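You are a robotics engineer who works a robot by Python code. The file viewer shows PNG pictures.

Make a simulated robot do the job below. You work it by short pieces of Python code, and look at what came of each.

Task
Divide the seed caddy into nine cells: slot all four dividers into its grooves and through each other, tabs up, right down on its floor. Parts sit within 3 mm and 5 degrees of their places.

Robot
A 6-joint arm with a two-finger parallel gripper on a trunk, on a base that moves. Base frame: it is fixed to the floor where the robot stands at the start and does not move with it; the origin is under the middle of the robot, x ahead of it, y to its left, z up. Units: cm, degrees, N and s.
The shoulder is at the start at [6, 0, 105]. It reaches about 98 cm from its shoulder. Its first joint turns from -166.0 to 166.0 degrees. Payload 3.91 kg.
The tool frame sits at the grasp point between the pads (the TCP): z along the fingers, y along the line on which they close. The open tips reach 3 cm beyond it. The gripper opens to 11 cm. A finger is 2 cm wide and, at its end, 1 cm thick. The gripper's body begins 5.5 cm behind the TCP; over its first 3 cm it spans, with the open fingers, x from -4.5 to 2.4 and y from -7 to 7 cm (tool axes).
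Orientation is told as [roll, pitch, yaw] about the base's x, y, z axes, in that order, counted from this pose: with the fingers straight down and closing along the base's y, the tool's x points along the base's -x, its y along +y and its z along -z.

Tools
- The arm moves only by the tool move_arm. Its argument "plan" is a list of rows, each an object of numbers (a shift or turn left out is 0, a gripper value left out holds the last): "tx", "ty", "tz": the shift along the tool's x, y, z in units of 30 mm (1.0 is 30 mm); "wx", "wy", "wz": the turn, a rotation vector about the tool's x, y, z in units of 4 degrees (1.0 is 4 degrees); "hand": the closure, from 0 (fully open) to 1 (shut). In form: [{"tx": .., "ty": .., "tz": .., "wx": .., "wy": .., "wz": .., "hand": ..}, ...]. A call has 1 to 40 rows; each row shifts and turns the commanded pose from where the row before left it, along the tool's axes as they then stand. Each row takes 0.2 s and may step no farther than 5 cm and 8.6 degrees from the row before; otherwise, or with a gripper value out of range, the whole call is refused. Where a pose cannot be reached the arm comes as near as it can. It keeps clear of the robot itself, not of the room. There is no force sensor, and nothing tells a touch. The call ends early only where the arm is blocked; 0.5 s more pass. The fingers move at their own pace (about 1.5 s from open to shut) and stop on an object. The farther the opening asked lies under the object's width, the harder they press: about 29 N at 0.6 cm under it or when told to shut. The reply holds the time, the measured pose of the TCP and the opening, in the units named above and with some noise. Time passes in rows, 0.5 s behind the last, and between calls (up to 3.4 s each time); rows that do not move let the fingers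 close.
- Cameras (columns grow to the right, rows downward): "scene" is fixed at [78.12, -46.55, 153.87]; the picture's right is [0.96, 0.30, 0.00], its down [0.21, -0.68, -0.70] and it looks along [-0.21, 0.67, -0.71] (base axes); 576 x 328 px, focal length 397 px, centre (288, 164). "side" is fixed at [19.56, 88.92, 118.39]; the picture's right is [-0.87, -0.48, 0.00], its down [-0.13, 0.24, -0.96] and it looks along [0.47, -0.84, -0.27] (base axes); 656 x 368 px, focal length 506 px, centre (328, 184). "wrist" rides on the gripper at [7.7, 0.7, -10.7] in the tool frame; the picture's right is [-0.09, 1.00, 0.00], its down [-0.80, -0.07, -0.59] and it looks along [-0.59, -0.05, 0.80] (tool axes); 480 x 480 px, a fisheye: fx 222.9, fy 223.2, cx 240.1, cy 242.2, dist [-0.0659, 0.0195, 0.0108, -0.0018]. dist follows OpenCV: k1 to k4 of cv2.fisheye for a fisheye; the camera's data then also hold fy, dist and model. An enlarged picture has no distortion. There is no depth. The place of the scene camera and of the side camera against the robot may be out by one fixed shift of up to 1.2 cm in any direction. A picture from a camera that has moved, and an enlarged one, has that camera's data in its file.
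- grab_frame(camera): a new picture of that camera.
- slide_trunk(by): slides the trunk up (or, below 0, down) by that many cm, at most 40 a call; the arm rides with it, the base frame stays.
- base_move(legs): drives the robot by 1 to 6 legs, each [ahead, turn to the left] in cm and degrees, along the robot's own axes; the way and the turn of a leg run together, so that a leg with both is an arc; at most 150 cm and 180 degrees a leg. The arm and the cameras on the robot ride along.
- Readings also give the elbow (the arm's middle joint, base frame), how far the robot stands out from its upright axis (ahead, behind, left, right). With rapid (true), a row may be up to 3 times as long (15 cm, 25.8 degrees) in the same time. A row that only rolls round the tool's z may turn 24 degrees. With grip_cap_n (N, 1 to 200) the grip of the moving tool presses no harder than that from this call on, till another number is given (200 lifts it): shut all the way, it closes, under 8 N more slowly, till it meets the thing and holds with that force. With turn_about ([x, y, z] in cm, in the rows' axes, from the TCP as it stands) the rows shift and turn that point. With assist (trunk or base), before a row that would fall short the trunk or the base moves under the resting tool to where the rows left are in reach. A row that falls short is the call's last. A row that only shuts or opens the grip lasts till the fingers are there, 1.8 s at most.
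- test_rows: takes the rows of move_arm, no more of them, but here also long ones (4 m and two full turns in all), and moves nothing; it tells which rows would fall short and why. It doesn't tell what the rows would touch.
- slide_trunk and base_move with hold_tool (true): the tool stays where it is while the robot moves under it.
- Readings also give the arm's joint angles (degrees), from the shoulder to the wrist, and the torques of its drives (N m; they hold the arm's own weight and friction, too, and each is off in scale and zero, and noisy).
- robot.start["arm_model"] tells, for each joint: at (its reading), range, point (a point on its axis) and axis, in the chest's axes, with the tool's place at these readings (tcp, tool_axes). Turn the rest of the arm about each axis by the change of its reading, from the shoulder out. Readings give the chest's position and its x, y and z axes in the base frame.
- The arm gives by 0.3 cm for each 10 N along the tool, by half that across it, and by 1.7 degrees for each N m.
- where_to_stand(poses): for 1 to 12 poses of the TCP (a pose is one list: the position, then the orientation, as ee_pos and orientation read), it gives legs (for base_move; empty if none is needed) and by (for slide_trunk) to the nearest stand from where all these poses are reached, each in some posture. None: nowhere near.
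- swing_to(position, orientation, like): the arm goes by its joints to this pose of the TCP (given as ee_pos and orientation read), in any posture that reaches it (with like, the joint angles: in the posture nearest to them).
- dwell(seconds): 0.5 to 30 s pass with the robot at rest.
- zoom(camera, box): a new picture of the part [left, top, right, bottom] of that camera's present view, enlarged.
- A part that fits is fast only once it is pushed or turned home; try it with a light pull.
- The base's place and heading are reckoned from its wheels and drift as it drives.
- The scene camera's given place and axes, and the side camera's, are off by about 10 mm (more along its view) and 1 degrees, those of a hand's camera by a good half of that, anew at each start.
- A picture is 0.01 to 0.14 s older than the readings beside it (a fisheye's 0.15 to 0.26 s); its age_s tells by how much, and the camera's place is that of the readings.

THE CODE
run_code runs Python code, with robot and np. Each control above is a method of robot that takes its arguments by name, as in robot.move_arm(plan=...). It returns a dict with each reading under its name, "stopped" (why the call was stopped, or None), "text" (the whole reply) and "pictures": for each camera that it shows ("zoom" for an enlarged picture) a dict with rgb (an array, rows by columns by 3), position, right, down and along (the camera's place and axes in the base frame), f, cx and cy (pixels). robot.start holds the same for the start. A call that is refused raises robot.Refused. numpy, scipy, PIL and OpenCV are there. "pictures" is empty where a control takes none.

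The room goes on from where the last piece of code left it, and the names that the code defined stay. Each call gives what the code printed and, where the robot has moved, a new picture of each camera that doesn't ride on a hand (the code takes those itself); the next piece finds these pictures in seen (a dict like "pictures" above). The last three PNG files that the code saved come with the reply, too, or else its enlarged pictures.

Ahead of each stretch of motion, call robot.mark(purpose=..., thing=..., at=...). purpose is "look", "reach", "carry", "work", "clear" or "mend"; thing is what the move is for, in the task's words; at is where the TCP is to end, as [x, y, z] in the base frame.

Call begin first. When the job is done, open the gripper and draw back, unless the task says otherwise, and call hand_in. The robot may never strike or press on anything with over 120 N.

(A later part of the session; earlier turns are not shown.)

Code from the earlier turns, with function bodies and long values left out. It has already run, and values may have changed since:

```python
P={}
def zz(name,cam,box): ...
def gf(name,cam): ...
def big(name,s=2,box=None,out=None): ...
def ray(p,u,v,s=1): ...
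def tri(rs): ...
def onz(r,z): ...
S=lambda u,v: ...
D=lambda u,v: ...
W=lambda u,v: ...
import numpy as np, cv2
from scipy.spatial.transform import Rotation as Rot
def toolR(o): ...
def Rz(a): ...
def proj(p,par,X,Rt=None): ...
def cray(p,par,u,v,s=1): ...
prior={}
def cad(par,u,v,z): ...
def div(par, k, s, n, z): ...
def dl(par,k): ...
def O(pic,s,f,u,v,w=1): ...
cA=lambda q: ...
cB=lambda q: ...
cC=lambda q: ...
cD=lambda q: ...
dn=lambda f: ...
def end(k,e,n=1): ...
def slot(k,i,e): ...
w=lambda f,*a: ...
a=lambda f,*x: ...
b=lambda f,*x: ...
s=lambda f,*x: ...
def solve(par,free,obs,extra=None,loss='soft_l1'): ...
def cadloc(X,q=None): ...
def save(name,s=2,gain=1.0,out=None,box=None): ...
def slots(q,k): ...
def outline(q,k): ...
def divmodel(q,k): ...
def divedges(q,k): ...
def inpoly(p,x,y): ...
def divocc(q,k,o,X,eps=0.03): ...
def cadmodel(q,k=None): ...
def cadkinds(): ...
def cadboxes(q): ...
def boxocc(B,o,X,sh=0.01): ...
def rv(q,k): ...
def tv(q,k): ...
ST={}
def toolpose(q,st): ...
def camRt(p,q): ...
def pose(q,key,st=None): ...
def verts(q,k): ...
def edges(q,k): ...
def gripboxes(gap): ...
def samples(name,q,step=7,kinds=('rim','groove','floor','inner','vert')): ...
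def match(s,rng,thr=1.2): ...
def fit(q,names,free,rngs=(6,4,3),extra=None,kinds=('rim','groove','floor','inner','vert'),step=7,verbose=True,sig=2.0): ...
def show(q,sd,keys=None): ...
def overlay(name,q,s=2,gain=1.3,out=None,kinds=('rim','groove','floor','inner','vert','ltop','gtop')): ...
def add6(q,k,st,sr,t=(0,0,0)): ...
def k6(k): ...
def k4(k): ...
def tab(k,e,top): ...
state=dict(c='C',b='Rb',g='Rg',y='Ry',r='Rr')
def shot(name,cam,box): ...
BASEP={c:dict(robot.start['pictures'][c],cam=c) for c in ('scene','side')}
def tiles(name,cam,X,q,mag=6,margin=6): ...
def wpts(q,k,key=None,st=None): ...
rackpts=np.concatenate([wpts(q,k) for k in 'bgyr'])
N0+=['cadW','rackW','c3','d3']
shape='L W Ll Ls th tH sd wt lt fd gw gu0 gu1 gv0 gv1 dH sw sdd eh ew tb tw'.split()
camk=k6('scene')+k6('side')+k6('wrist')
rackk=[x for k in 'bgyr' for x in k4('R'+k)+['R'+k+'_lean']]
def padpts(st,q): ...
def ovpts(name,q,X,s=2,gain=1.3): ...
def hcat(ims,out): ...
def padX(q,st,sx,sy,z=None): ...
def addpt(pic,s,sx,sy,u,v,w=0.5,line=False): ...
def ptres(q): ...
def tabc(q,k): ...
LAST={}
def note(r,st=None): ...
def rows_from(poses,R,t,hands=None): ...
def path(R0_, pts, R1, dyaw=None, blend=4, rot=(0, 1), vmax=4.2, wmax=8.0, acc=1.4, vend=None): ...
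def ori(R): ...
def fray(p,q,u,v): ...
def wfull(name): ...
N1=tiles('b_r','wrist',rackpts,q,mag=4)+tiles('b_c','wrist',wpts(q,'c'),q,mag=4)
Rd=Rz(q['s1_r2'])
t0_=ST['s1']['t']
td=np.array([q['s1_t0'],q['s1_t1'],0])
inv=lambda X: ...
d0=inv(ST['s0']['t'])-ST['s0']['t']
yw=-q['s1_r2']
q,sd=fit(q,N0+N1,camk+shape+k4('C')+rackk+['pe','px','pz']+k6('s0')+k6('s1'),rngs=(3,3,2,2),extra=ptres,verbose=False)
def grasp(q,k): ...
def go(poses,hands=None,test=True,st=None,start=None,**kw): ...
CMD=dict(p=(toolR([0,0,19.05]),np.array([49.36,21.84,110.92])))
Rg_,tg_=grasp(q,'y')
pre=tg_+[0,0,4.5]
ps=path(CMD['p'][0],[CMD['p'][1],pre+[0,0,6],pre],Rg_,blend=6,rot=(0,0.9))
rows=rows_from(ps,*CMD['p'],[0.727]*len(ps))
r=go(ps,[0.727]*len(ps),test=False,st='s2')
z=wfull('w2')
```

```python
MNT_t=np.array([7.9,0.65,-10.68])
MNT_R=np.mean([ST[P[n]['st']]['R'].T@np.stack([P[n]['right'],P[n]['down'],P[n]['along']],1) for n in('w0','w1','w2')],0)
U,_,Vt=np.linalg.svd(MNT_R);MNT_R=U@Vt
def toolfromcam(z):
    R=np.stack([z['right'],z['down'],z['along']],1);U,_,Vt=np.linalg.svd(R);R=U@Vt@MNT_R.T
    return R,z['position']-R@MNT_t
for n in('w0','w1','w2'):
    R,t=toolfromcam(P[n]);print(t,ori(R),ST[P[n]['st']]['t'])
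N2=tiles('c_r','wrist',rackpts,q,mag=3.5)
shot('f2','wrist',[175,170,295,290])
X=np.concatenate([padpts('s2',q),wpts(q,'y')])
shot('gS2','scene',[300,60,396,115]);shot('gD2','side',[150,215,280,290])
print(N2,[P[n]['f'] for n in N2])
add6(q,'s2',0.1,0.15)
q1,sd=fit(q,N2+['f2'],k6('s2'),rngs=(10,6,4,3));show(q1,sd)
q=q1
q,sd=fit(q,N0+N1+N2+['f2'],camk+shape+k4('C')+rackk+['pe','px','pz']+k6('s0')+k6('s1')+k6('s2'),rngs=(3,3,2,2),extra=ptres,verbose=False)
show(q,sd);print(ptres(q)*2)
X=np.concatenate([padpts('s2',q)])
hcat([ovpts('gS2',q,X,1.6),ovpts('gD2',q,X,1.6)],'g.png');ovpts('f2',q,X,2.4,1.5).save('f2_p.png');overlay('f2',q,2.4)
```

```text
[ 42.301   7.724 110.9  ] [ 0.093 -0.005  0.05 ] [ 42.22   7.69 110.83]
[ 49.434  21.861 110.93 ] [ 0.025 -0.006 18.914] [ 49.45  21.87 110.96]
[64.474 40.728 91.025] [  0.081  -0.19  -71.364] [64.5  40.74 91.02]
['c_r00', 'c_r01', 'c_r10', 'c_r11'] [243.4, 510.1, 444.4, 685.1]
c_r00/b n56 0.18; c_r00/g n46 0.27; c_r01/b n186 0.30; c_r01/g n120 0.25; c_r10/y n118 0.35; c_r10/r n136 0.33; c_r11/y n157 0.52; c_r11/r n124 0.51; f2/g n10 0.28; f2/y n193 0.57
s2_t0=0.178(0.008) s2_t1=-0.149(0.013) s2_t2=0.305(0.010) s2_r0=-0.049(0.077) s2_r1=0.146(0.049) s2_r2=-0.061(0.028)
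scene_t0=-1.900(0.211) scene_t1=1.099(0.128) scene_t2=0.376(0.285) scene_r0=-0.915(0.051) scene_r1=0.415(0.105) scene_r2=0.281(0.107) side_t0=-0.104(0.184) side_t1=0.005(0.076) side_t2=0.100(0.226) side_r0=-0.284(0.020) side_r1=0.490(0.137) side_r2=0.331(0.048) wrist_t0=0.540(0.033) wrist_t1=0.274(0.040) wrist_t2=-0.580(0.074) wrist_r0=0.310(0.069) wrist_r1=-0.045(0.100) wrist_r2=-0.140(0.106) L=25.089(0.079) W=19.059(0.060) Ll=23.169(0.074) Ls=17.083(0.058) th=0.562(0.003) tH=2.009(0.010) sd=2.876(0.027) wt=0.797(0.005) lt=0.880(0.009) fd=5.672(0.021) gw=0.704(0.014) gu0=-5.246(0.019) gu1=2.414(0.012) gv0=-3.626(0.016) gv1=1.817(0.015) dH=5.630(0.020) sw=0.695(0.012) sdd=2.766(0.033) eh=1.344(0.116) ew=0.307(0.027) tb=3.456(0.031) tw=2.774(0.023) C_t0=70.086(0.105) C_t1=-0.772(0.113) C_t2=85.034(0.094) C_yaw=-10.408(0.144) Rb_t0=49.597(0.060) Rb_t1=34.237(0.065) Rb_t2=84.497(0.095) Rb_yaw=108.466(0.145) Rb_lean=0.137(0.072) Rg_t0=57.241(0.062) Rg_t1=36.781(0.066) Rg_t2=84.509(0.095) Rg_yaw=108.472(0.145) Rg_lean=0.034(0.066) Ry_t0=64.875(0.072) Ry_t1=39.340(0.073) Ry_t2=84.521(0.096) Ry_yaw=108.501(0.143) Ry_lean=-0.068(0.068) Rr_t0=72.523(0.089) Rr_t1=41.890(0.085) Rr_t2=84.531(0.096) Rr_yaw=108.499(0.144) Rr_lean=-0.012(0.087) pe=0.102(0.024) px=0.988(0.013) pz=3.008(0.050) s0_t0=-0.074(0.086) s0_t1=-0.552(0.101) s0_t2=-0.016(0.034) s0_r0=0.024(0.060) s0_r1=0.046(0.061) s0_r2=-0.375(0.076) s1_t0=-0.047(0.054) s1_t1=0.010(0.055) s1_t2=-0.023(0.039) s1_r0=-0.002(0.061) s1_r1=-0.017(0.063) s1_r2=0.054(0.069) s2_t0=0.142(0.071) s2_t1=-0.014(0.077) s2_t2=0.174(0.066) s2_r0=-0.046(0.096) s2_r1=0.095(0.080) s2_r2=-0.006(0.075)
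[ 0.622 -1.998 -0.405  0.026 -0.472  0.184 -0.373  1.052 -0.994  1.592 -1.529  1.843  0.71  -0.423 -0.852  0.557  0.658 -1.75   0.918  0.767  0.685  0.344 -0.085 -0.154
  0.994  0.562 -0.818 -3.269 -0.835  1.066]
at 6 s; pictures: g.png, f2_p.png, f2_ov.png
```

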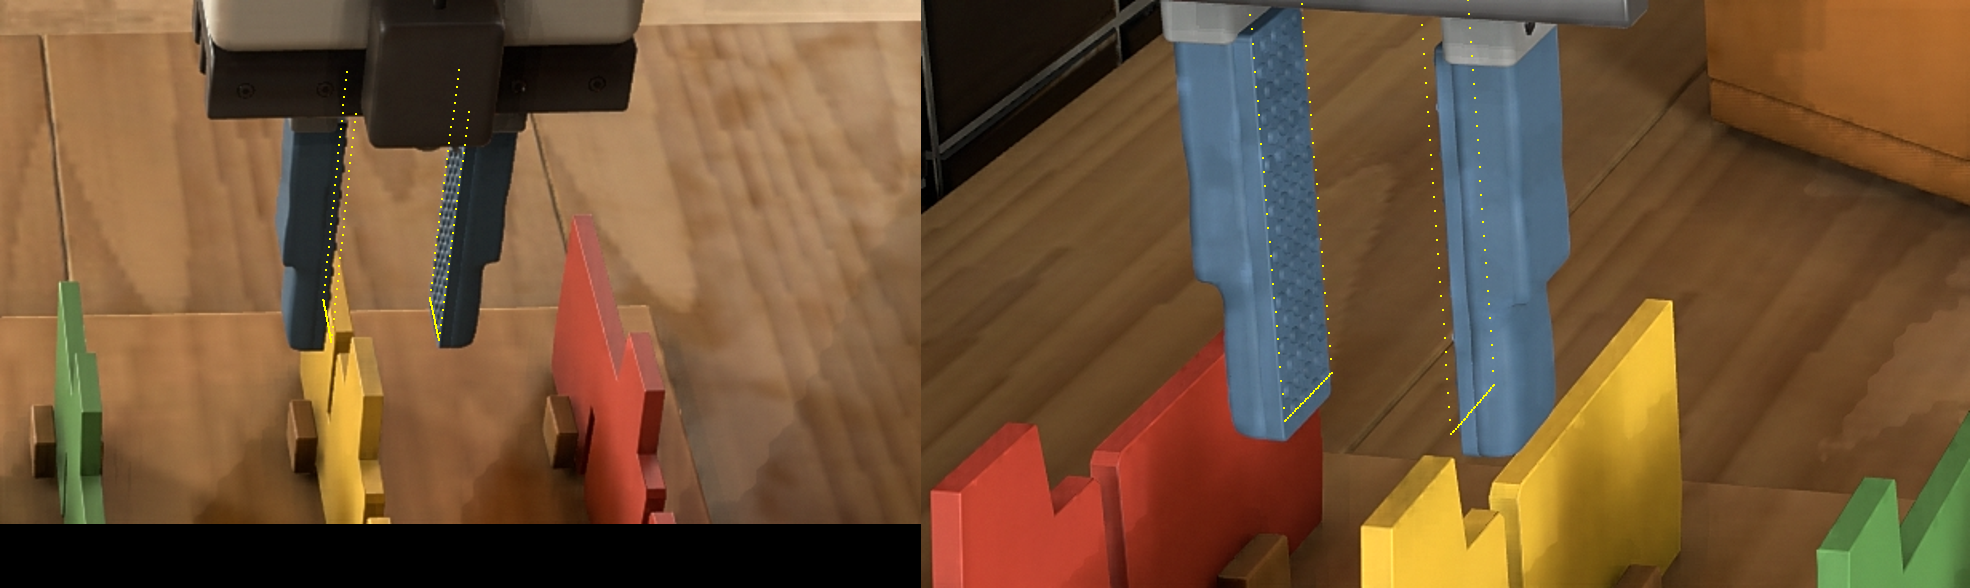

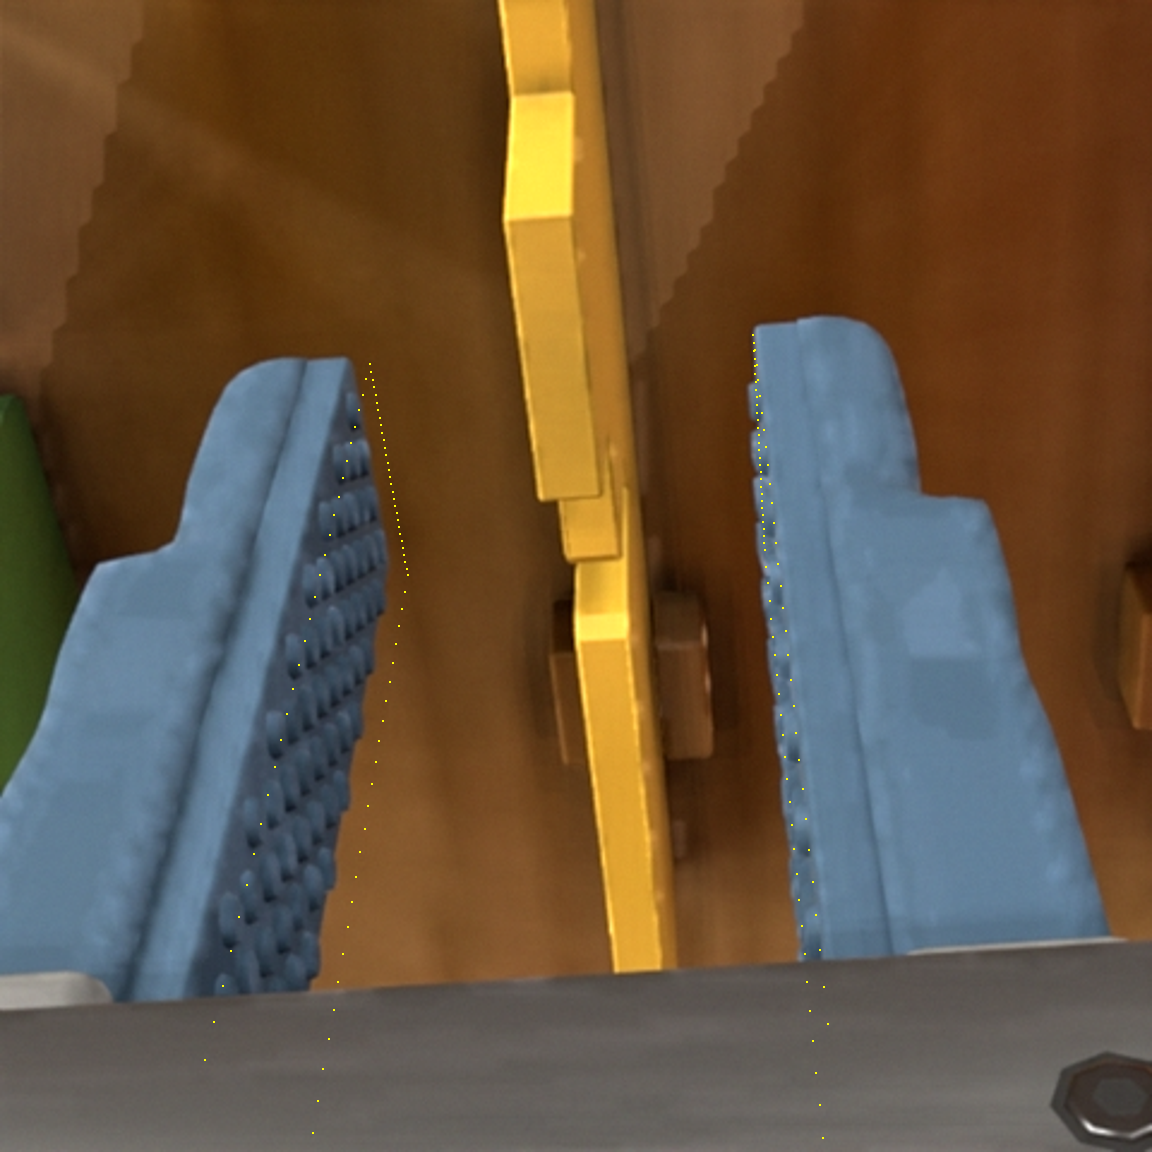

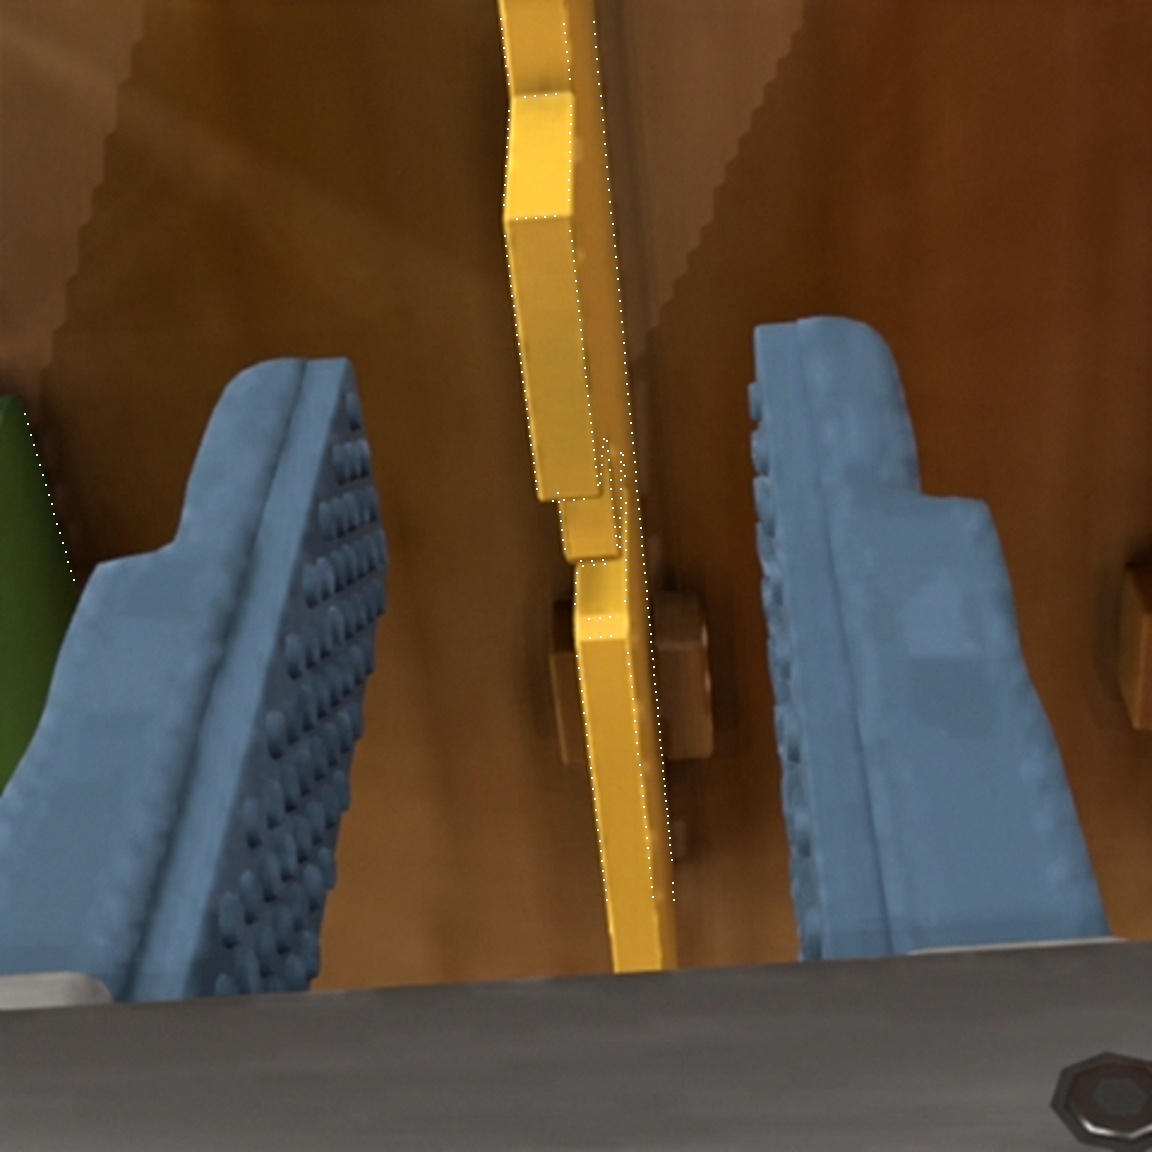

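```python
for n in('w0','w1','w2'):
    R,t=toolfromcam(P[n]);ST[P[n]['st']].update(R=R,t=t)
addpt('f2',2.4,1,-1,347,357,.7);addpt('f2',2.4,1,1,755,325,.7);addpt('f2',2.4,1,-1,186,995,.5,True);addpt('f2',2.4,1,1,822,955,.5,True);addpt('f2',2.4,-1,-1,386,558,.3)
addpt('gD2',1.6,1,1,361,441);addpt('gD2',1.6,1,-1,542,455);addpt('gD2',1.6,1,1,329,60,.5,True);addpt('gD2',1.6,-1,1,387,120,.5,True)
addpt('gS2',1.6,-1,1,441,347);addpt('gS2',1.6,-1,-1,326,349)
add6(q,'s2',0.1,0.12)
ALL=N0+N1+N2+['f2'];SK=k6('s0')+k6('s1')+k6('s2')
q,sd=fit(q,ALL,camk+shape+k4('C')+rackk+['pe','px','pz']+SK,rngs=(3,3,2,2),extra=ptres,verbose=False)
show(q,sd);print(ptres(q)*2)
def intool(q,key,st,p=(0,0,0)):
    Rt,tt=toolpose(q,st);R,t=pose(q,key,st)
    return Rt.T@(t+R@np.array(p)-tt),np.degrees(Rot.from_matrix(Rt.T@R@np.diag([1.,-1,-1])).as_rotvec())
print(intool(q,'Ry','s2',(tabc(q,'y'),0,2.0)))
```

```text
scene_t0=-1.848(0.191) scene_t1=0.985(0.121) scene_t2=0.689(0.240) scene_r0=-0.859(0.049) scene_r1=0.397(0.096) scene_r2=0.295(0.097) side_t0=-0.148(0.165) side_t1=-0.137(0.073) side_t2=0.459(0.191) side_r0=-0.267(0.020) side_r1=0.506(0.122) side_r2=0.356(0.044) wrist_t0=0.610(0.025) wrist_t1=0.393(0.038) wrist_t2=-0.630(0.060) wrist_r0=0.311(0.067) wrist_r1=-0.110(0.087) wrist_r2=-0.173(0.094) L=24.968(0.066) W=18.972(0.050) Ll=23.060(0.063) Ls=16.993(0.050) th=0.558(0.003) tH=1.997(0.009) sd=2.860(0.026) wt=0.794(0.005) lt=0.879(0.008) fd=5.641(0.019) gw=0.700(0.013) gu0=-5.219(0.016) gu1=2.401(0.011) gv0=-3.609(0.015) gv1=1.804(0.014) dH=5.594(0.018) sw=0.690(0.012) sdd=2.746(0.033) eh=1.351(0.116) ew=0.302(0.026) tb=3.440(0.032) tw=2.767(0.027) C_t0=70.031(0.096) C_t1=-0.651(0.101) C_t2=85.278(0.086) C_yaw=-10.414(0.129) Rb_t0=49.639(0.058) Rb_t1=34.228(0.062) Rb_t2=84.753(0.088) Rb_yaw=108.444(0.130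) Rb_lean=0.121(0.071) Rg_t0=57.247(0.060) Rg_t1=36.749(0.064) Rg_t2=84.761(0.087) Rg_yaw=108.455(0.130) Rg_lean=0.067(0.067) Ry_t0=64.842(0.068) Ry_t1=39.287(0.070) Ry_t2=84.776(0.088) Ry_yaw=108.494(0.128) Ry_lean=-0.013(0.067) Rr_t0=72.445(0.081) Rr_t1=41.815(0.080) Rr_t2=84.788(0.088) Rr_yaw=108.509(0.129) Rr_lean=-0.039(0.089) pe=0.107(0.013) px=0.986(0.011) pz=3.010(0.050) s0_t0=-0.075(0.080) s0_t1=-0.432(0.094) s0_t2=-0.008(0.034) s0_r0=0.006(0.058) s0_r1=0.011(0.060) s0_r2=-0.423(0.072) s1_t0=-0.015(0.054) s1_t1=0.021(0.055) s1_t2=-0.050(0.039) s1_r0=0.015(0.059) s1_r1=0.012(0.063) s1_r2=0.041(0.066) s2_t0=0.052(0.068) s2_t1=-0.046(0.073) s2_t2=0.194(0.059) s2_r0=-0.069(0.086) s2_r1=0.099(0.073) s2_r2=-0.003(0.071)
[ 0.863 -1.956 -0.015 -0.478 -1.398 -1.022 -0.94  -0.491 -1.53   1.427 -0.036  2.268  0.218  0.577 -1.137  1.484  0.436 -0.301  0.159  0.216  0.196  0.893 -0.134  0.468
  0.929  1.128 -0.477 -2.606 -0.272  0.087  0.947 -1.587  1.197 -1.266  2.    -2.026  0.336  1.191  0.765 -4.168 -0.241 -4.474  0.477 -0.097 -0.756 -0.636 -1.135 -0.551]
(array([ 0.003, -0.141,  4.444]), array([-0.048,  0.223,  0.138]))
at 6 s; pictures: none, as the robot has not moved
```

```python
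def relrows(d,w=(0,0,0),fr=(0.2,0.55,0.85,1.0),lat=None,hand=None):
    # straight shift d (cm, tool axes) and turn w (deg); the sideways share may come early
    rows=[];pf=0;pl=0
    for i,f in enumerate(fr):
        l=lat[i] if lat else f
        row=dict(tx=float(d[0]*(l-pl)/3),ty=float(d[1]*(l-pl)/3),tz=float(d[2]*(f-pf)/3),wx=float(w[0]*(l-pl)/4),wy=float(w[1]*(l-pl)/4),wz=float(w[2]*(l-pl)/4))
        if hand is not None: row['hand']=hand
        rows.append(row);pf,pl=f,l
    return rows
def mv(rows,st,**kw):
    r=robot.move_arm(plan=rows,**kw);note(r,st)
    z=wfull('w_'+st);R,t=toolfromcam(z);ST[st].update(R=R,t=t);LAST.update(R=R,t=t);add6(q,st,0.1,0.12)
    print(' cam-derived',t,ori(R));return r
d,w=intool(q,'Ry','s2',(tabc(q,'y'),0,2.0))
r=mv(relrows(d,w,lat=(.5,.9,1,1))+[dict(hand=1.0)],'s3')
print('moved in tool axes',ST['s2']['R'].T@(ST['s3']['t']-ST['s2']['t']))
for k in k6('s3'): q[k]=q[k.replace('s3','s2')]
overlay('w_s3',q)
```

```text
None t 7.6 pos [64.46, 40.67, 86.67] ori [0.0, 0.3, -71.9] gap 0.55 
 j [-19.8, 45.2, 0.0, 89.5, 0.3, 45.1, 110.3] tq [-0.17, -30.5, -0.37, -7.42, 0.22, 0.09, 0.1] chest [12.08, 0.96, 104.94]
 cam-derived [64.339 40.39  86.687] [  0.15    0.228 -71.832]
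moved in tool axes [-0.262 -0.242  4.339]
at 8 s; pictures: scene, side, w_s3_ov.png
```

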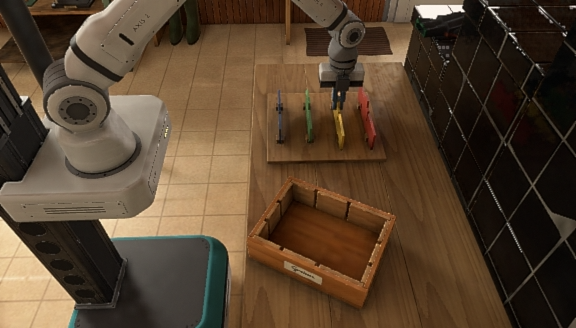

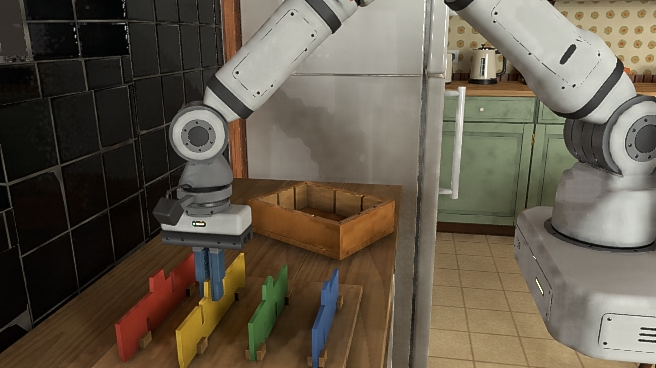

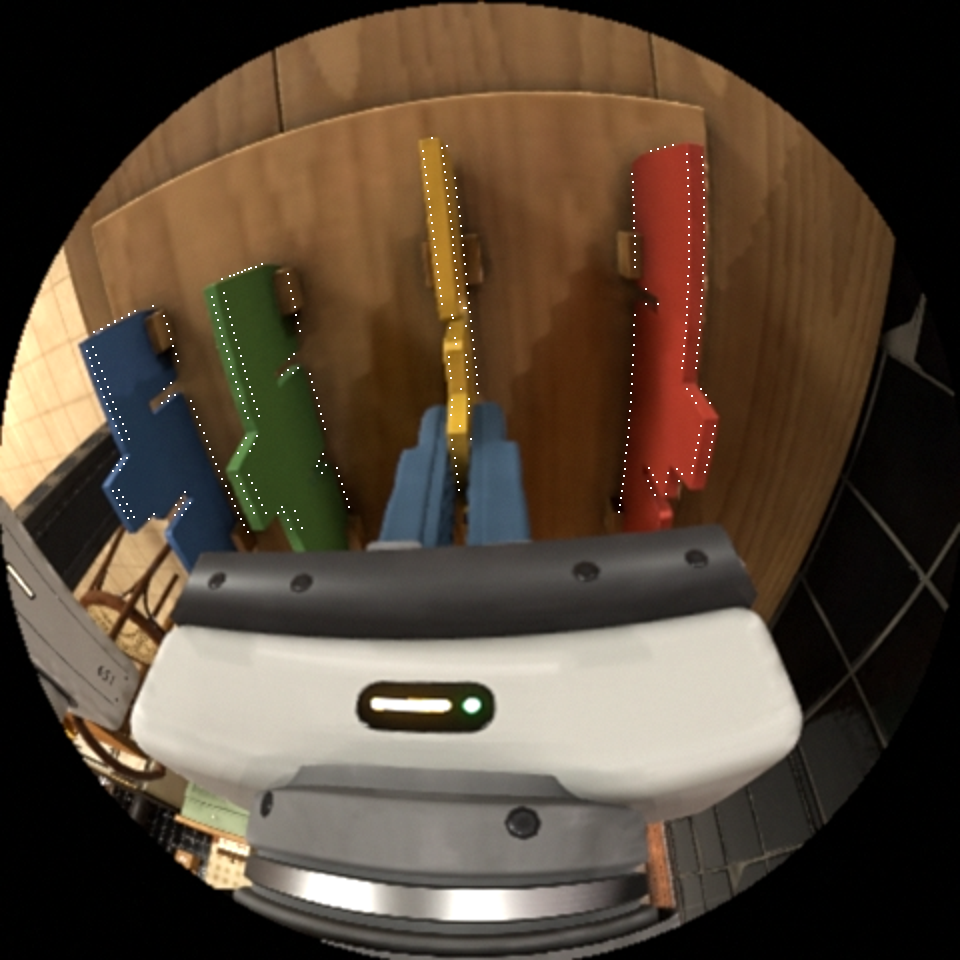

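```python
def hold(k,st):
    d,w=intool(q,'R'+k,st);key='H'+k
    add6(q,key,(0.5,0.1,0.5),(0.5,1.5,0.5),t=(d[0],0,d[2]));state[k]=key
hold('y','s3')
def fixshots(tag,X,cams=('scene','side'),mag=6):
    return sum([tiles(tag+c[:2],c,X,q,mag=mag) for c in cams],[])
N3=tiles('d_r','wrist',rackpts,q,mag=3.5)+fixshots('d_',wpts(q,'y'))
shot('f3','wrist',[175,55,275,155]);shot('f3b','wrist',[180,150,280,250]);N3+=['f3','f3b']
q,sd=fit(q,N3,k6('s3')+k6('Hy'),rngs=(10,6,4,3,2));show(q,sd)
for s in('s2','s3'):
    R,t=toolpose(q,s);print(s,t,ori(R))
print(toolpose(q,'s2')[0].T@(toolpose(q,'s3')[1]-toolpose(q,'s2')[1]))
overlay('f3',q,2);overlay('f3b',q,2);overlay([n for n in N3 if 'si' in n][0],q)
```

```text
d_r00/b n53 0.39; d_r00/g n48 0.29; d_r01/b n167 0.38; d_r01/g n109 0.23; d_r10/g n92 0.21; d_r10/y n135 0.20; d_r11/g n72 0.24; d_r11/y n51 0.39; d_r20/y n22 0.21; d_r20/r n141 0.28; d_r21/r n131 0.59; d_sc00/g n96 0.37; d_sc00/y n57 0.57; d_sc00/r n93 0.32; d_sc01/g n89 0.31; d_sc01/y n102 0.49; d_sc01/r n99 0.27; d_si00/g n27 0.39; d_si00/y n123 0.29; d_si00/r n113 0.27; d_si01/g n105 0.43; d_si01/y n187 0.20; d_si01/r n20 0.18; f3/g n4 0.34; f3/y n137 0.22; f3b/y n168 0.45
s3_t0=0.146(0.007) s3_t1=0.014(0.007) s3_t2=-0.159(0.008) s3_r0=0.058(0.066) s3_r1=0.010(0.049) s3_r2=-0.036(0.028) Hy_t0=-1.175(0.008) Hy_t1=-0.004(0.004) Hy_t2=1.749(0.012) Hy_r0=0.050(0.052) Hy_r1=-0.316(0.090) Hy_r2=-0.137(0.028)
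s2 [64.526 40.682 91.22 ] [ -0.035  -0.223 -71.367]
s3 [64.485 40.405 86.528] [  0.158   0.286 -71.868]
[-0.231 -0.125  4.693]
at 8 s; pictures: f3_ov.png, f3b_ov.png, d_si00_ov.png
```

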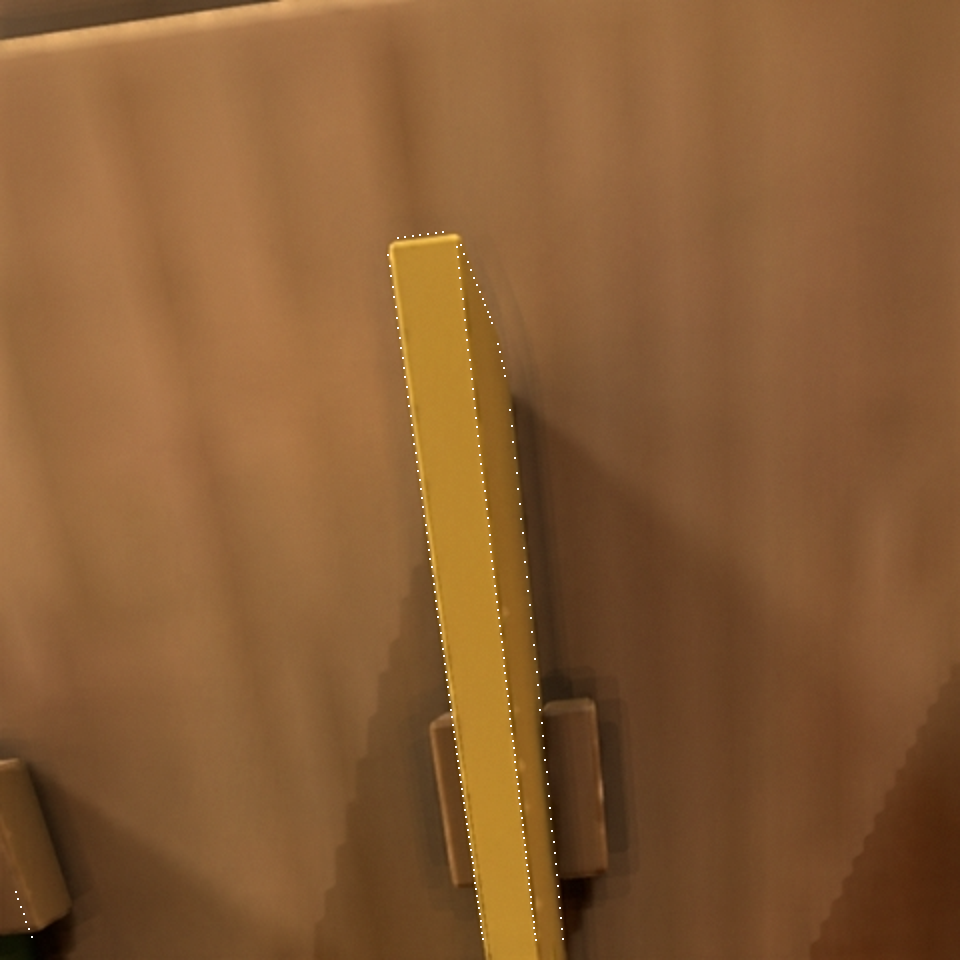

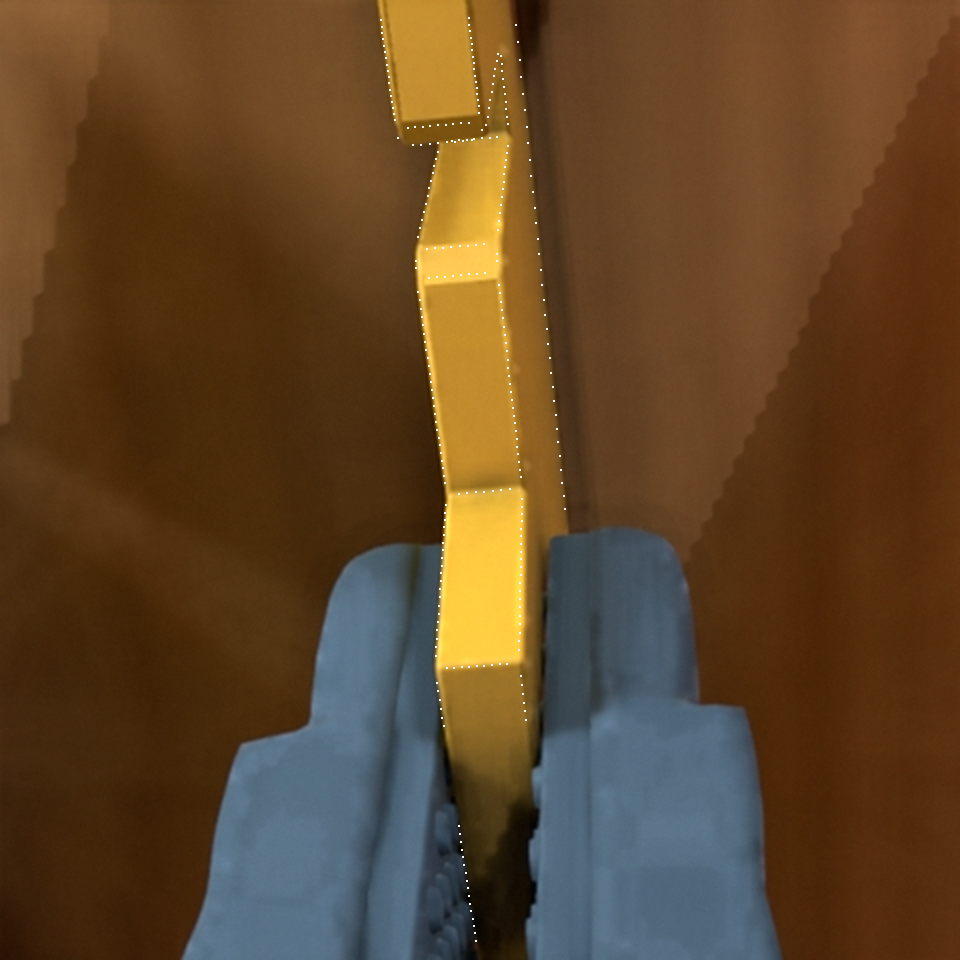

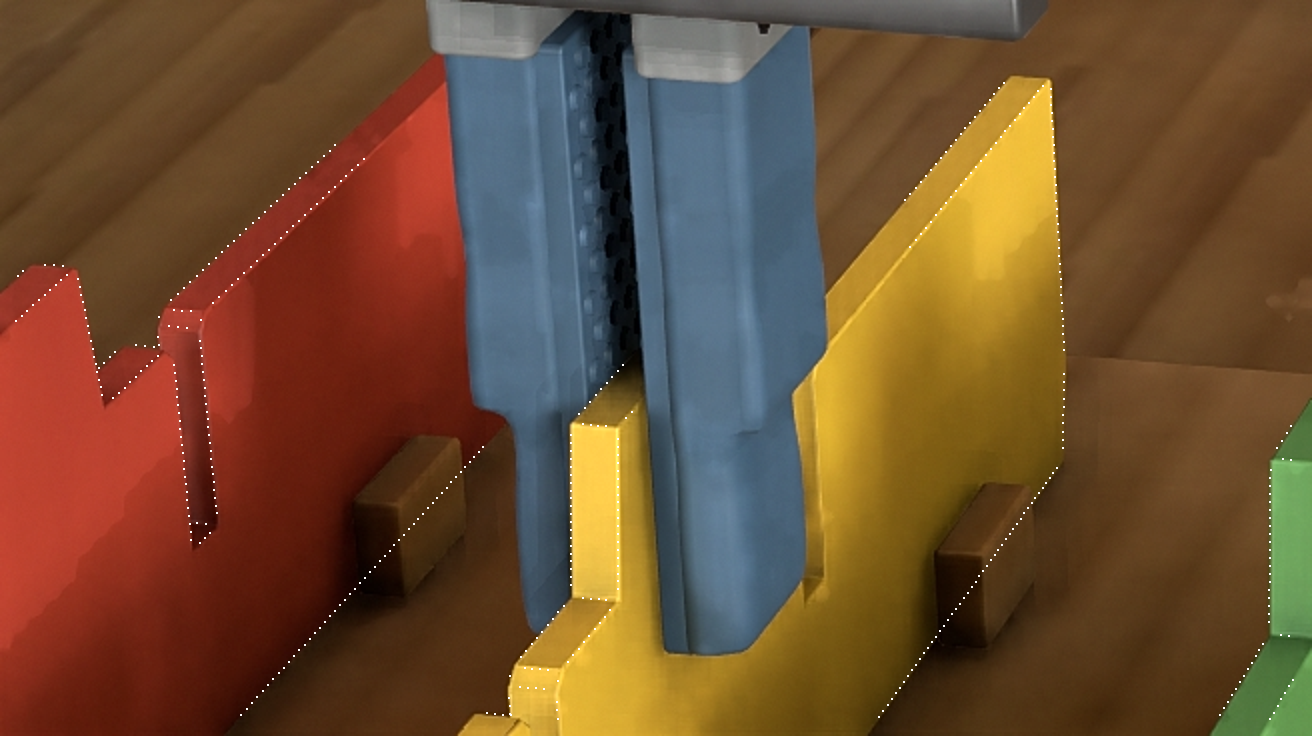

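```python
ST['s2f']=dict(ST['s2']);add6(q,'s2f',0.1,0.15);P['gS2']['st']='s2f';P['gD2']['st']='s2f'
for i,s_ in enumerate((0.15,0.15,0.5)): prior['s2_t%d'%i]=(0,s_)
for i in range(3): prior['s2_r%d'%i]=(0,0.3)
# the mean of both readings is the best guess of the hand's place
def recentre(st,treading,oreading):
    d=(np.array(treading)-ST[st]['t'])/2;w=np.degrees(Rot.from_matrix(toolR(oreading)@ST[st]['R'].T).as_rotvec())/2
    for i in range(3): prior[st+'_t%d'%i]=(d[i],0.08);prior[st+'_r%d'%i]=(w[i],0.1)
recentre('s3',[64.46,40.67,86.67],[0,0.3,-71.9])
prior['Hy_t1']=(0,0.02);prior['Hy_r0']=(0,0.15);prior['Hy_r2']=(0,0.15)
prior['sc']=(0.15,0.1);shape2=shape+['sc']
ALL=N0+N1+N2+['f2']+N3;SK=k6('s0')+k6('s1')+k6('s2')+k6('s2f')+k6('s3')
q,sd=fit(q,ALL,camk+shape2+k4('C')+rackk+['pe','px','pz']+SK+k6('Hy'),rngs=(4,3,2,2),extra=ptres,verbose=False)
show(q,sd);print(ptres(q)*2)
for s in('s2','s2f','s3'):
    R,t=toolpose(q,s);print(s,t,ori(R))
def seat(q,k,up=0):
    R,t=pose(q,'C');z=-q['fd']+q['dH']+up
    if k in 'yr': return R@Rz(180),t+R@np.array([0,q['gv0' if k=='y' else 'gv1'],z])
    return R@Rz(-90),t+R@np.array([q['gu0' if k=='b' else 'gu1'],0,z])
def toolfor(q,k,up):
    R,t=seat(q,k,up);key='H'+k
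    Rt=R@(rv(q,key)@np.diag([1.,-1,-1])).T
    return Rt,t-Rt@tv(q,key)
R,t=toolfor(q,'y',0);print(t,ori(R))
```

```text
scene_t0=-1.947(0.160) scene_t1=0.895(0.111) scene_t2=0.898(0.200) scene_r0=-0.896(0.049) scene_r1=0.456(0.079) scene_r2=0.260(0.079) side_t0=-0.147(0.131) side_t1=-0.177(0.068) side_t2=0.447(0.146) side_r0=-0.313(0.020) side_r1=0.504(0.099) side_r2=0.327(0.038) wrist_t0=0.593(0.020) wrist_t1=0.370(0.037) wrist_t2=-0.507(0.058) wrist_r0=0.347(0.062) wrist_r1=-0.040(0.070) wrist_r2=-0.133(0.076) L=24.925(0.053) W=18.947(0.039) Ll=23.023(0.049) Ls=16.985(0.040) th=0.560(0.002) tH=1.999(0.008) sd=2.859(0.019) wt=0.793(0.005) lt=0.875(0.008) fd=5.638(0.016) gw=0.700(0.014) gu0=-5.219(0.013) gu1=2.390(0.010) gv0=-3.608(0.013) gv1=1.805(0.013) dH=5.605(0.014) sw=0.683(0.009) sdd=2.752(0.029) eh=1.354(0.098) ew=0.306(0.021) tb=3.446(0.021) tw=2.751(0.016) sc=0.197(0.008) C_t0=69.987(0.079) C_t1=-0.556(0.085) C_t2=85.255(0.074) C_yaw=-10.411(0.104) Rb_t0=49.625(0.047) Rb_t1=34.241(0.050) Rb_t2=84.746(0.074) Rb_yaw=108.453(0.106) Rb_lean=0.126(0.069) Rg_t0=57.225(0.046) Rg_t1=36.770(0.048) Rg_t2=84.752(0.074) Rg_yaw=108.455(0.105) Rg_lean=0.014(0.057) Ry_t0=64.815(0.049) Ry_t1=39.312(0.050) Ry_t2=84.764(0.075) Ry_yaw=108.474(0.103) Ry_lean=-0.094(0.065) Rr_t0=72.419(0.058) Rr_t1=41.847(0.056) Rr_t2=84.771(0.075) Rr_yaw=108.464(0.104) Rr_lean=-0.034(0.072) pe=0.084(0.012) px=0.978(0.011) pz=3.010(0.049) s0_t0=-0.072(0.072) s0_t1=-0.439(0.087) s0_t2=0.001(0.033) s0_r0=0.027(0.056) s0_r1=0.013(0.058) s0_r2=-0.381(0.067) s1_t0=-0.039(0.049) s1_t1=0.028(0.051) s1_t2=-0.001(0.038) s1_r0=-0.007(0.057) s1_r1=-0.001(0.061) s1_r2=0.045(0.061) s2_t0=0.013(0.050) s2_t1=0.002(0.053) s2_t2=0.325(0.046) s2_r0=-0.083(0.107) s2_r1=0.091(0.077) s2_r2=-0.020(0.068) s2f_t0=0.027(0.058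) s2f_t1=0.024(0.060) s2f_t2=0.064(0.058) s2f_r0=-0.009(0.147) s2f_r1=0.005(0.145) s2f_r2=0.009(0.149) s3_t0=0.116(0.049) s3_t1=0.081(0.051) s3_t2=-0.053(0.051) s3_r0=0.045(0.073) s3_r1=0.083(0.063) s3_r2=-0.015(0.064) Hy_t0=-1.220(0.019) Hy_t1=-0.008(0.009) Hy_t2=1.868(0.059) Hy_r0=-0.039(0.066) Hy_r1=-0.286(0.096) Hy_r2=-0.121(0.091)
[-0.69  -0.729 -1.502  0.667 -0.907 -0.214 -0.474  0.19  -1.03   2.168 -1.074  1.526  0.379 -0.074 -1.39   0.842  0.736 -1.138  0.432  0.065  0.616  0.413 -0.403 -0.153
  0.652  0.768 -0.744 -2.053  0.426 -0.061  1.154 -0.252 -0.221  0.089  0.715 -1.143  0.402  1.713  0.789  0.109 -1.785 -0.017  0.707 -0.257 -1.021  0.52  -0.407  0.652]
s2 [64.487 40.73  91.35 ] [ -0.031  -0.239 -71.384]
s2f [64.501 40.752 91.089] [  0.074  -0.196 -71.355]
s3 [64.455 40.472 86.634] [  0.085   0.297 -71.848]
[68.147 -3.874 87.096] [ -0.039   0.286 -10.532]
at 8 s; pictures: none, as the robot has not moved
```

```python
def clearance(poses,k,start):
    # least distance of the held divider and the finger tips to the other things along the way
    V=divmodel(q,k) if k else None;out=[]
    pts=[np.array([[x,y,z] for x in(-1,1) for y in(-2.6,-1.3,0,1.3,2.6) for z in (3,1.5)]) if not k else np.array([[x,y,3] for x in(-1,1) for y in(-1.3,1.3)])]
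    if k:
        E=divedges(q,k);Vs=np.concatenate([V[E[:,0]]*(1-f)+V[E[:,1]]*f for f in np.linspace(0,.9,10)])
        pts.append(Vs@(rv(q,'H'+k)@np.diag([1.,-1,-1])).T+tv(q,'H'+k))
    pts=np.concatenate(pts)
    for R,t in poses:
        X=pts@R.T+t;best=(99,'')
        for k2,key in state.items():
            if k2==k: continue
            R2,t2=pose(q,key);Y=(X-t2)@R2
            if k2=='c': B=[((-q['L']/2,-q['W']/2,-8),(q['L']/2,q['W']/2,0))]
            else:
                l=q['Ll' if k2 in 'yr' else 'Ls']/2;m=tabc(q,k2);B=[((-l,-.28,-6),(l,.28,0)),((m-1.75,-.28,0),(m+1.75,.28,2))]
            for lo,hi in B:
                d=np.linalg.norm(np.maximum(np.maximum(np.array(lo)-Y,Y-np.array(hi)),0),axis=1).min()
                if d<best[0]: best=(round(float(d),1),k2)
        out.append(best)
    return out
def carry(k,st_from,up=6.25,lift=11.5,dyaw=None,rot=(0.15,0.88)):
    R0_,t0=toolpose(q,st_from);R1,t1=toolfor(q,k,up)
    a=t0+[0,0,lift];b=np.array([t1[0],t1[1],a[2]])
    ps=path(R0_,[t0,a,b,t1],R1,dyaw=dyaw,blend=(6.5,6),rot=rot,acc=1.1)
    return ps,rows_from(ps,R0_,t0)
ps,rows=carry('y','s3')
for (R,t),c in zip(ps,clearance(ps,'y',None)): print(t,np.round(ori(R),1),c)
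print(robot.test_rows(plan=rows)['text'])
```

```text
[64.455 40.472 87.245] [  0.1   0.3 -71.8] (6.4, 'r')
[64.455 40.472 88.833] [  0.1   0.3 -71.8] (6.4, 'r')
[64.455 40.472 91.406] [  0.1   0.3 -71.8] (6.6, 'r')
[64.502 39.908 94.889] [  0.1   0.3 -71.3] (7.4, 'g')
[64.73  37.167 97.597] [  0.1   0.3 -66.1] (7.1, 'g')
[65.054 33.273 98.134] [  0.1   0.3 -60.2] (5.6, 'g')
[65.384 29.315 98.134] [  0.    0.3 -54.3] (4.3, 'g')
[65.714 25.356 98.134] [  0.    0.3 -48.4] (5.2, 'g')
[66.043 21.397 98.134] [  0.    0.3 -42.4] (6.0, 'g')
[66.373 17.439 98.134] [  0.    0.3 -36.5] (5.7, 'c')
[66.702 13.48  98.134] [  0.    0.3 -30.6] (5.4, 'c')
[67.032  9.522 98.134] [ -0.    0.3 -24.7] (5.4, 'c')
[67.361  5.563 98.134] [ -0.    0.3 -18.8] (5.4, 'c')
[67.691  1.604 98.123] [ -0.    0.3 -12.9] (5.4, 'c')
[67.976 -1.821 97.351] [ -0.    0.3 -10.6] (4.6, 'c')
[68.118 -3.526 95.502] [ -0.    0.3 -10.5] (2.8, 'c')
[68.146 -3.861 93.957] [ -0.    0.3 -10.5] (1.2, 'c')
[68.147 -3.874 93.346] [ -0.    0.3 -10.5] (0.6, 'c')
every row is in reach
at 8 s; pictures: scene, side
```

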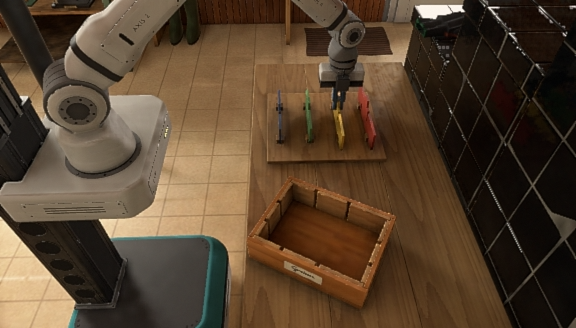

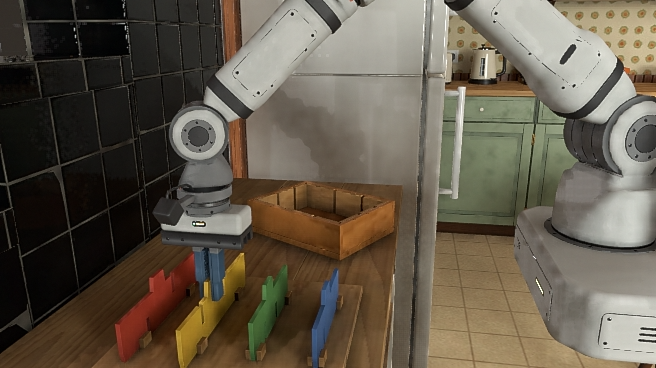

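```python
def chain(p,rows):
    R,t=p
    for r_ in rows:
        t=t+R@np.array([r_.get(k,0) for k in('tx','ty','tz')])*3
        R=R@Rot.from_rotvec(np.radians(4*np.array([r_.get(k,0) for k in('wx','wy','wz')]))).as_matrix()
    return R,t
d,w=np.array([0.003,-0.141,4.444]),np.array([-0.048,0.223,0.138])
CMD['p']=chain(CMD['p'],relrows(d,w,lat=(.5,.9,1,1)));print('cmd s3',CMD['p'][1],ori(CMD['p'][0]))
def mv(rows,st,**kw):
    r=robot.move_arm(plan=rows,**kw);note(r,st);CMD['p']=chain(CMD['p'],rows)
    z=wfull('w_'+st);R,t=toolfromcam(z);ST[st].update(R=R,t=t,cmd=CMD['p']);add6(q,st,0.1,0.12)
    recentre(st,r['ee_pos'],r['orientation'])
    for k in k6(st): q[k]=prior[k][0]
    R,t=toolpose(q,st)
    print(' mean',t,ori(R),' chain',CMD['p'][1],ori(CMD['p'][0]));return r
STILL=[dict(tx=0.0)]
robot.mark(purpose='carry',thing='yellow divider',at=[float(x) for x in toolfor(q,'y',0)[1]])
r=mv(rows+STILL*2,'s4')
overlay('w_s4',q)
```

```text
cmd s3 [64.328 40.512 86.733] [  0.048   0.223 -71.728]
None t 11.7 pos [68.05, -3.74, 93.29] ori [-0.2, 0.2, -10.5] gap 0.0 
 j [26.5, 29.1, 0.0, 107.3, -0.1, 43.8, 3.1] tq [-0.67, -25.27, -0.42, -7.26, -0.05, 0.18, 0.14] chest [12.08, 0.95, 104.95]
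 mean [68.148 -3.779 93.324] [ -0.115   0.289 -10.527]  chain [68.114 -3.816 93.508] [ -0.122   0.283 -10.413]
at 12 s; pictures: scene, side, w_s4_ov.png
```

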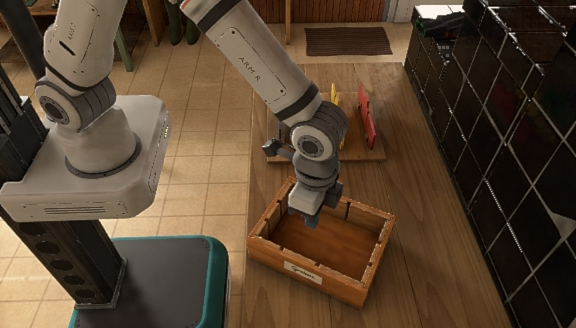

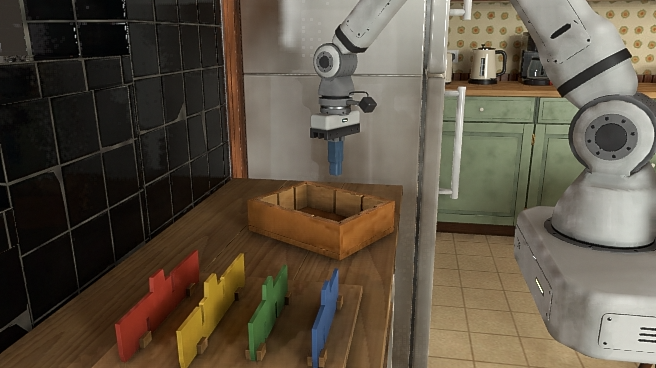

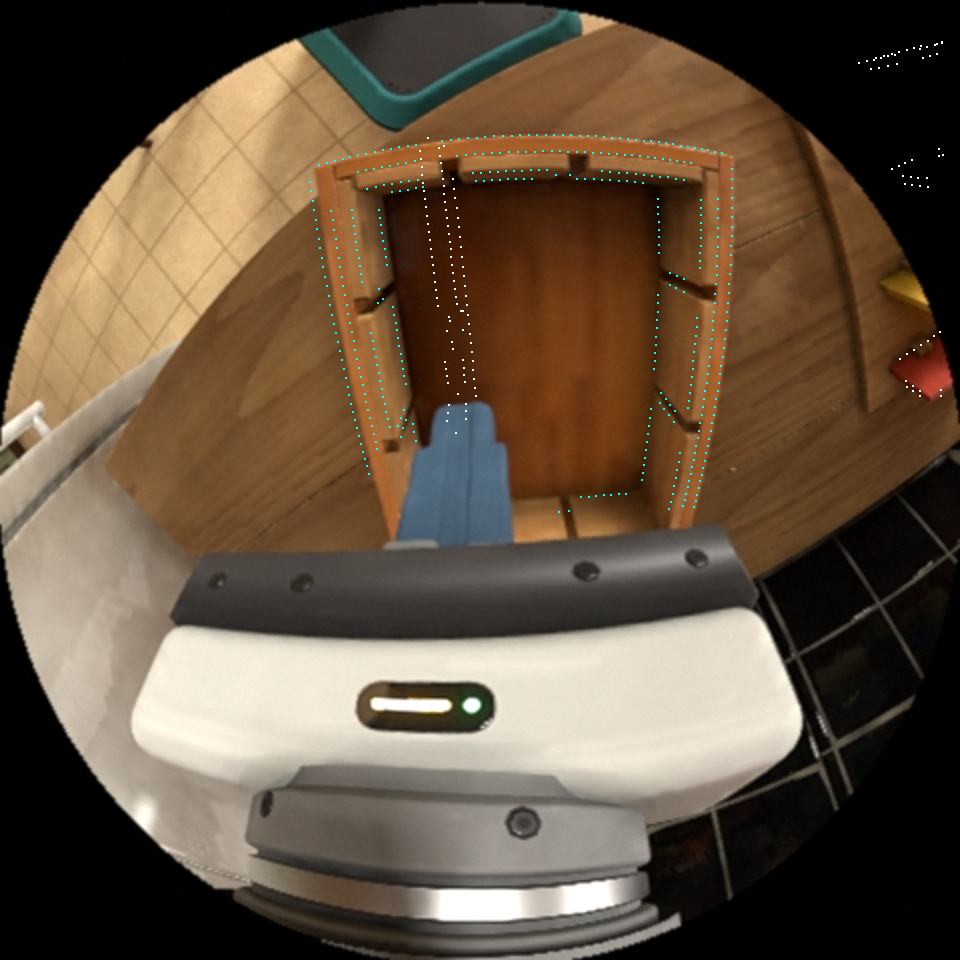

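```python
state['y']='Ry';P['w_s4']['objs']=dict(state)
print(r['text'])
shot('e_A','side',[105,240,255,368]);shot('e_S','scene',[262,78,390,166])
overlay('e_A',q);overlay('e_S',q,2.4)
save('e_A',2,1.3)
```

```text
t: 11.7
ee_pos: [68.05, -3.74, 93.29]
orientation: [-0.2, 0.2, -10.5]
finger_gap: 0.0
joint angles: [26.5, 29.1, 0.0, 107.3, -0.1, 43.8, 3.1]
joint torques: [-0.67, -25.27, -0.42, -7.26, -0.05, 0.18, 0.14]
elbow: [40.16, -0.22, 138.32]
joints allow a turn about the tool's z of: [170.0, -170.0]
trunk travel left (down, up): [-47.5, 13.5]
robot x, y, heading: [11.93, 0.67, 19.2]
stands out: [57.6, 26.0, 26.3, 28.8]
chest position: [12.08, 0.95, 104.95]
chest axes: [[0.9455, 0.3255, -0.0002], [-0.3255, 0.9455, 0.0], [0.0002, 0.0, 1.0]]
at 12 s; pictures: e_A_ov.png, e_S_ov.png, e_A_big.png
```

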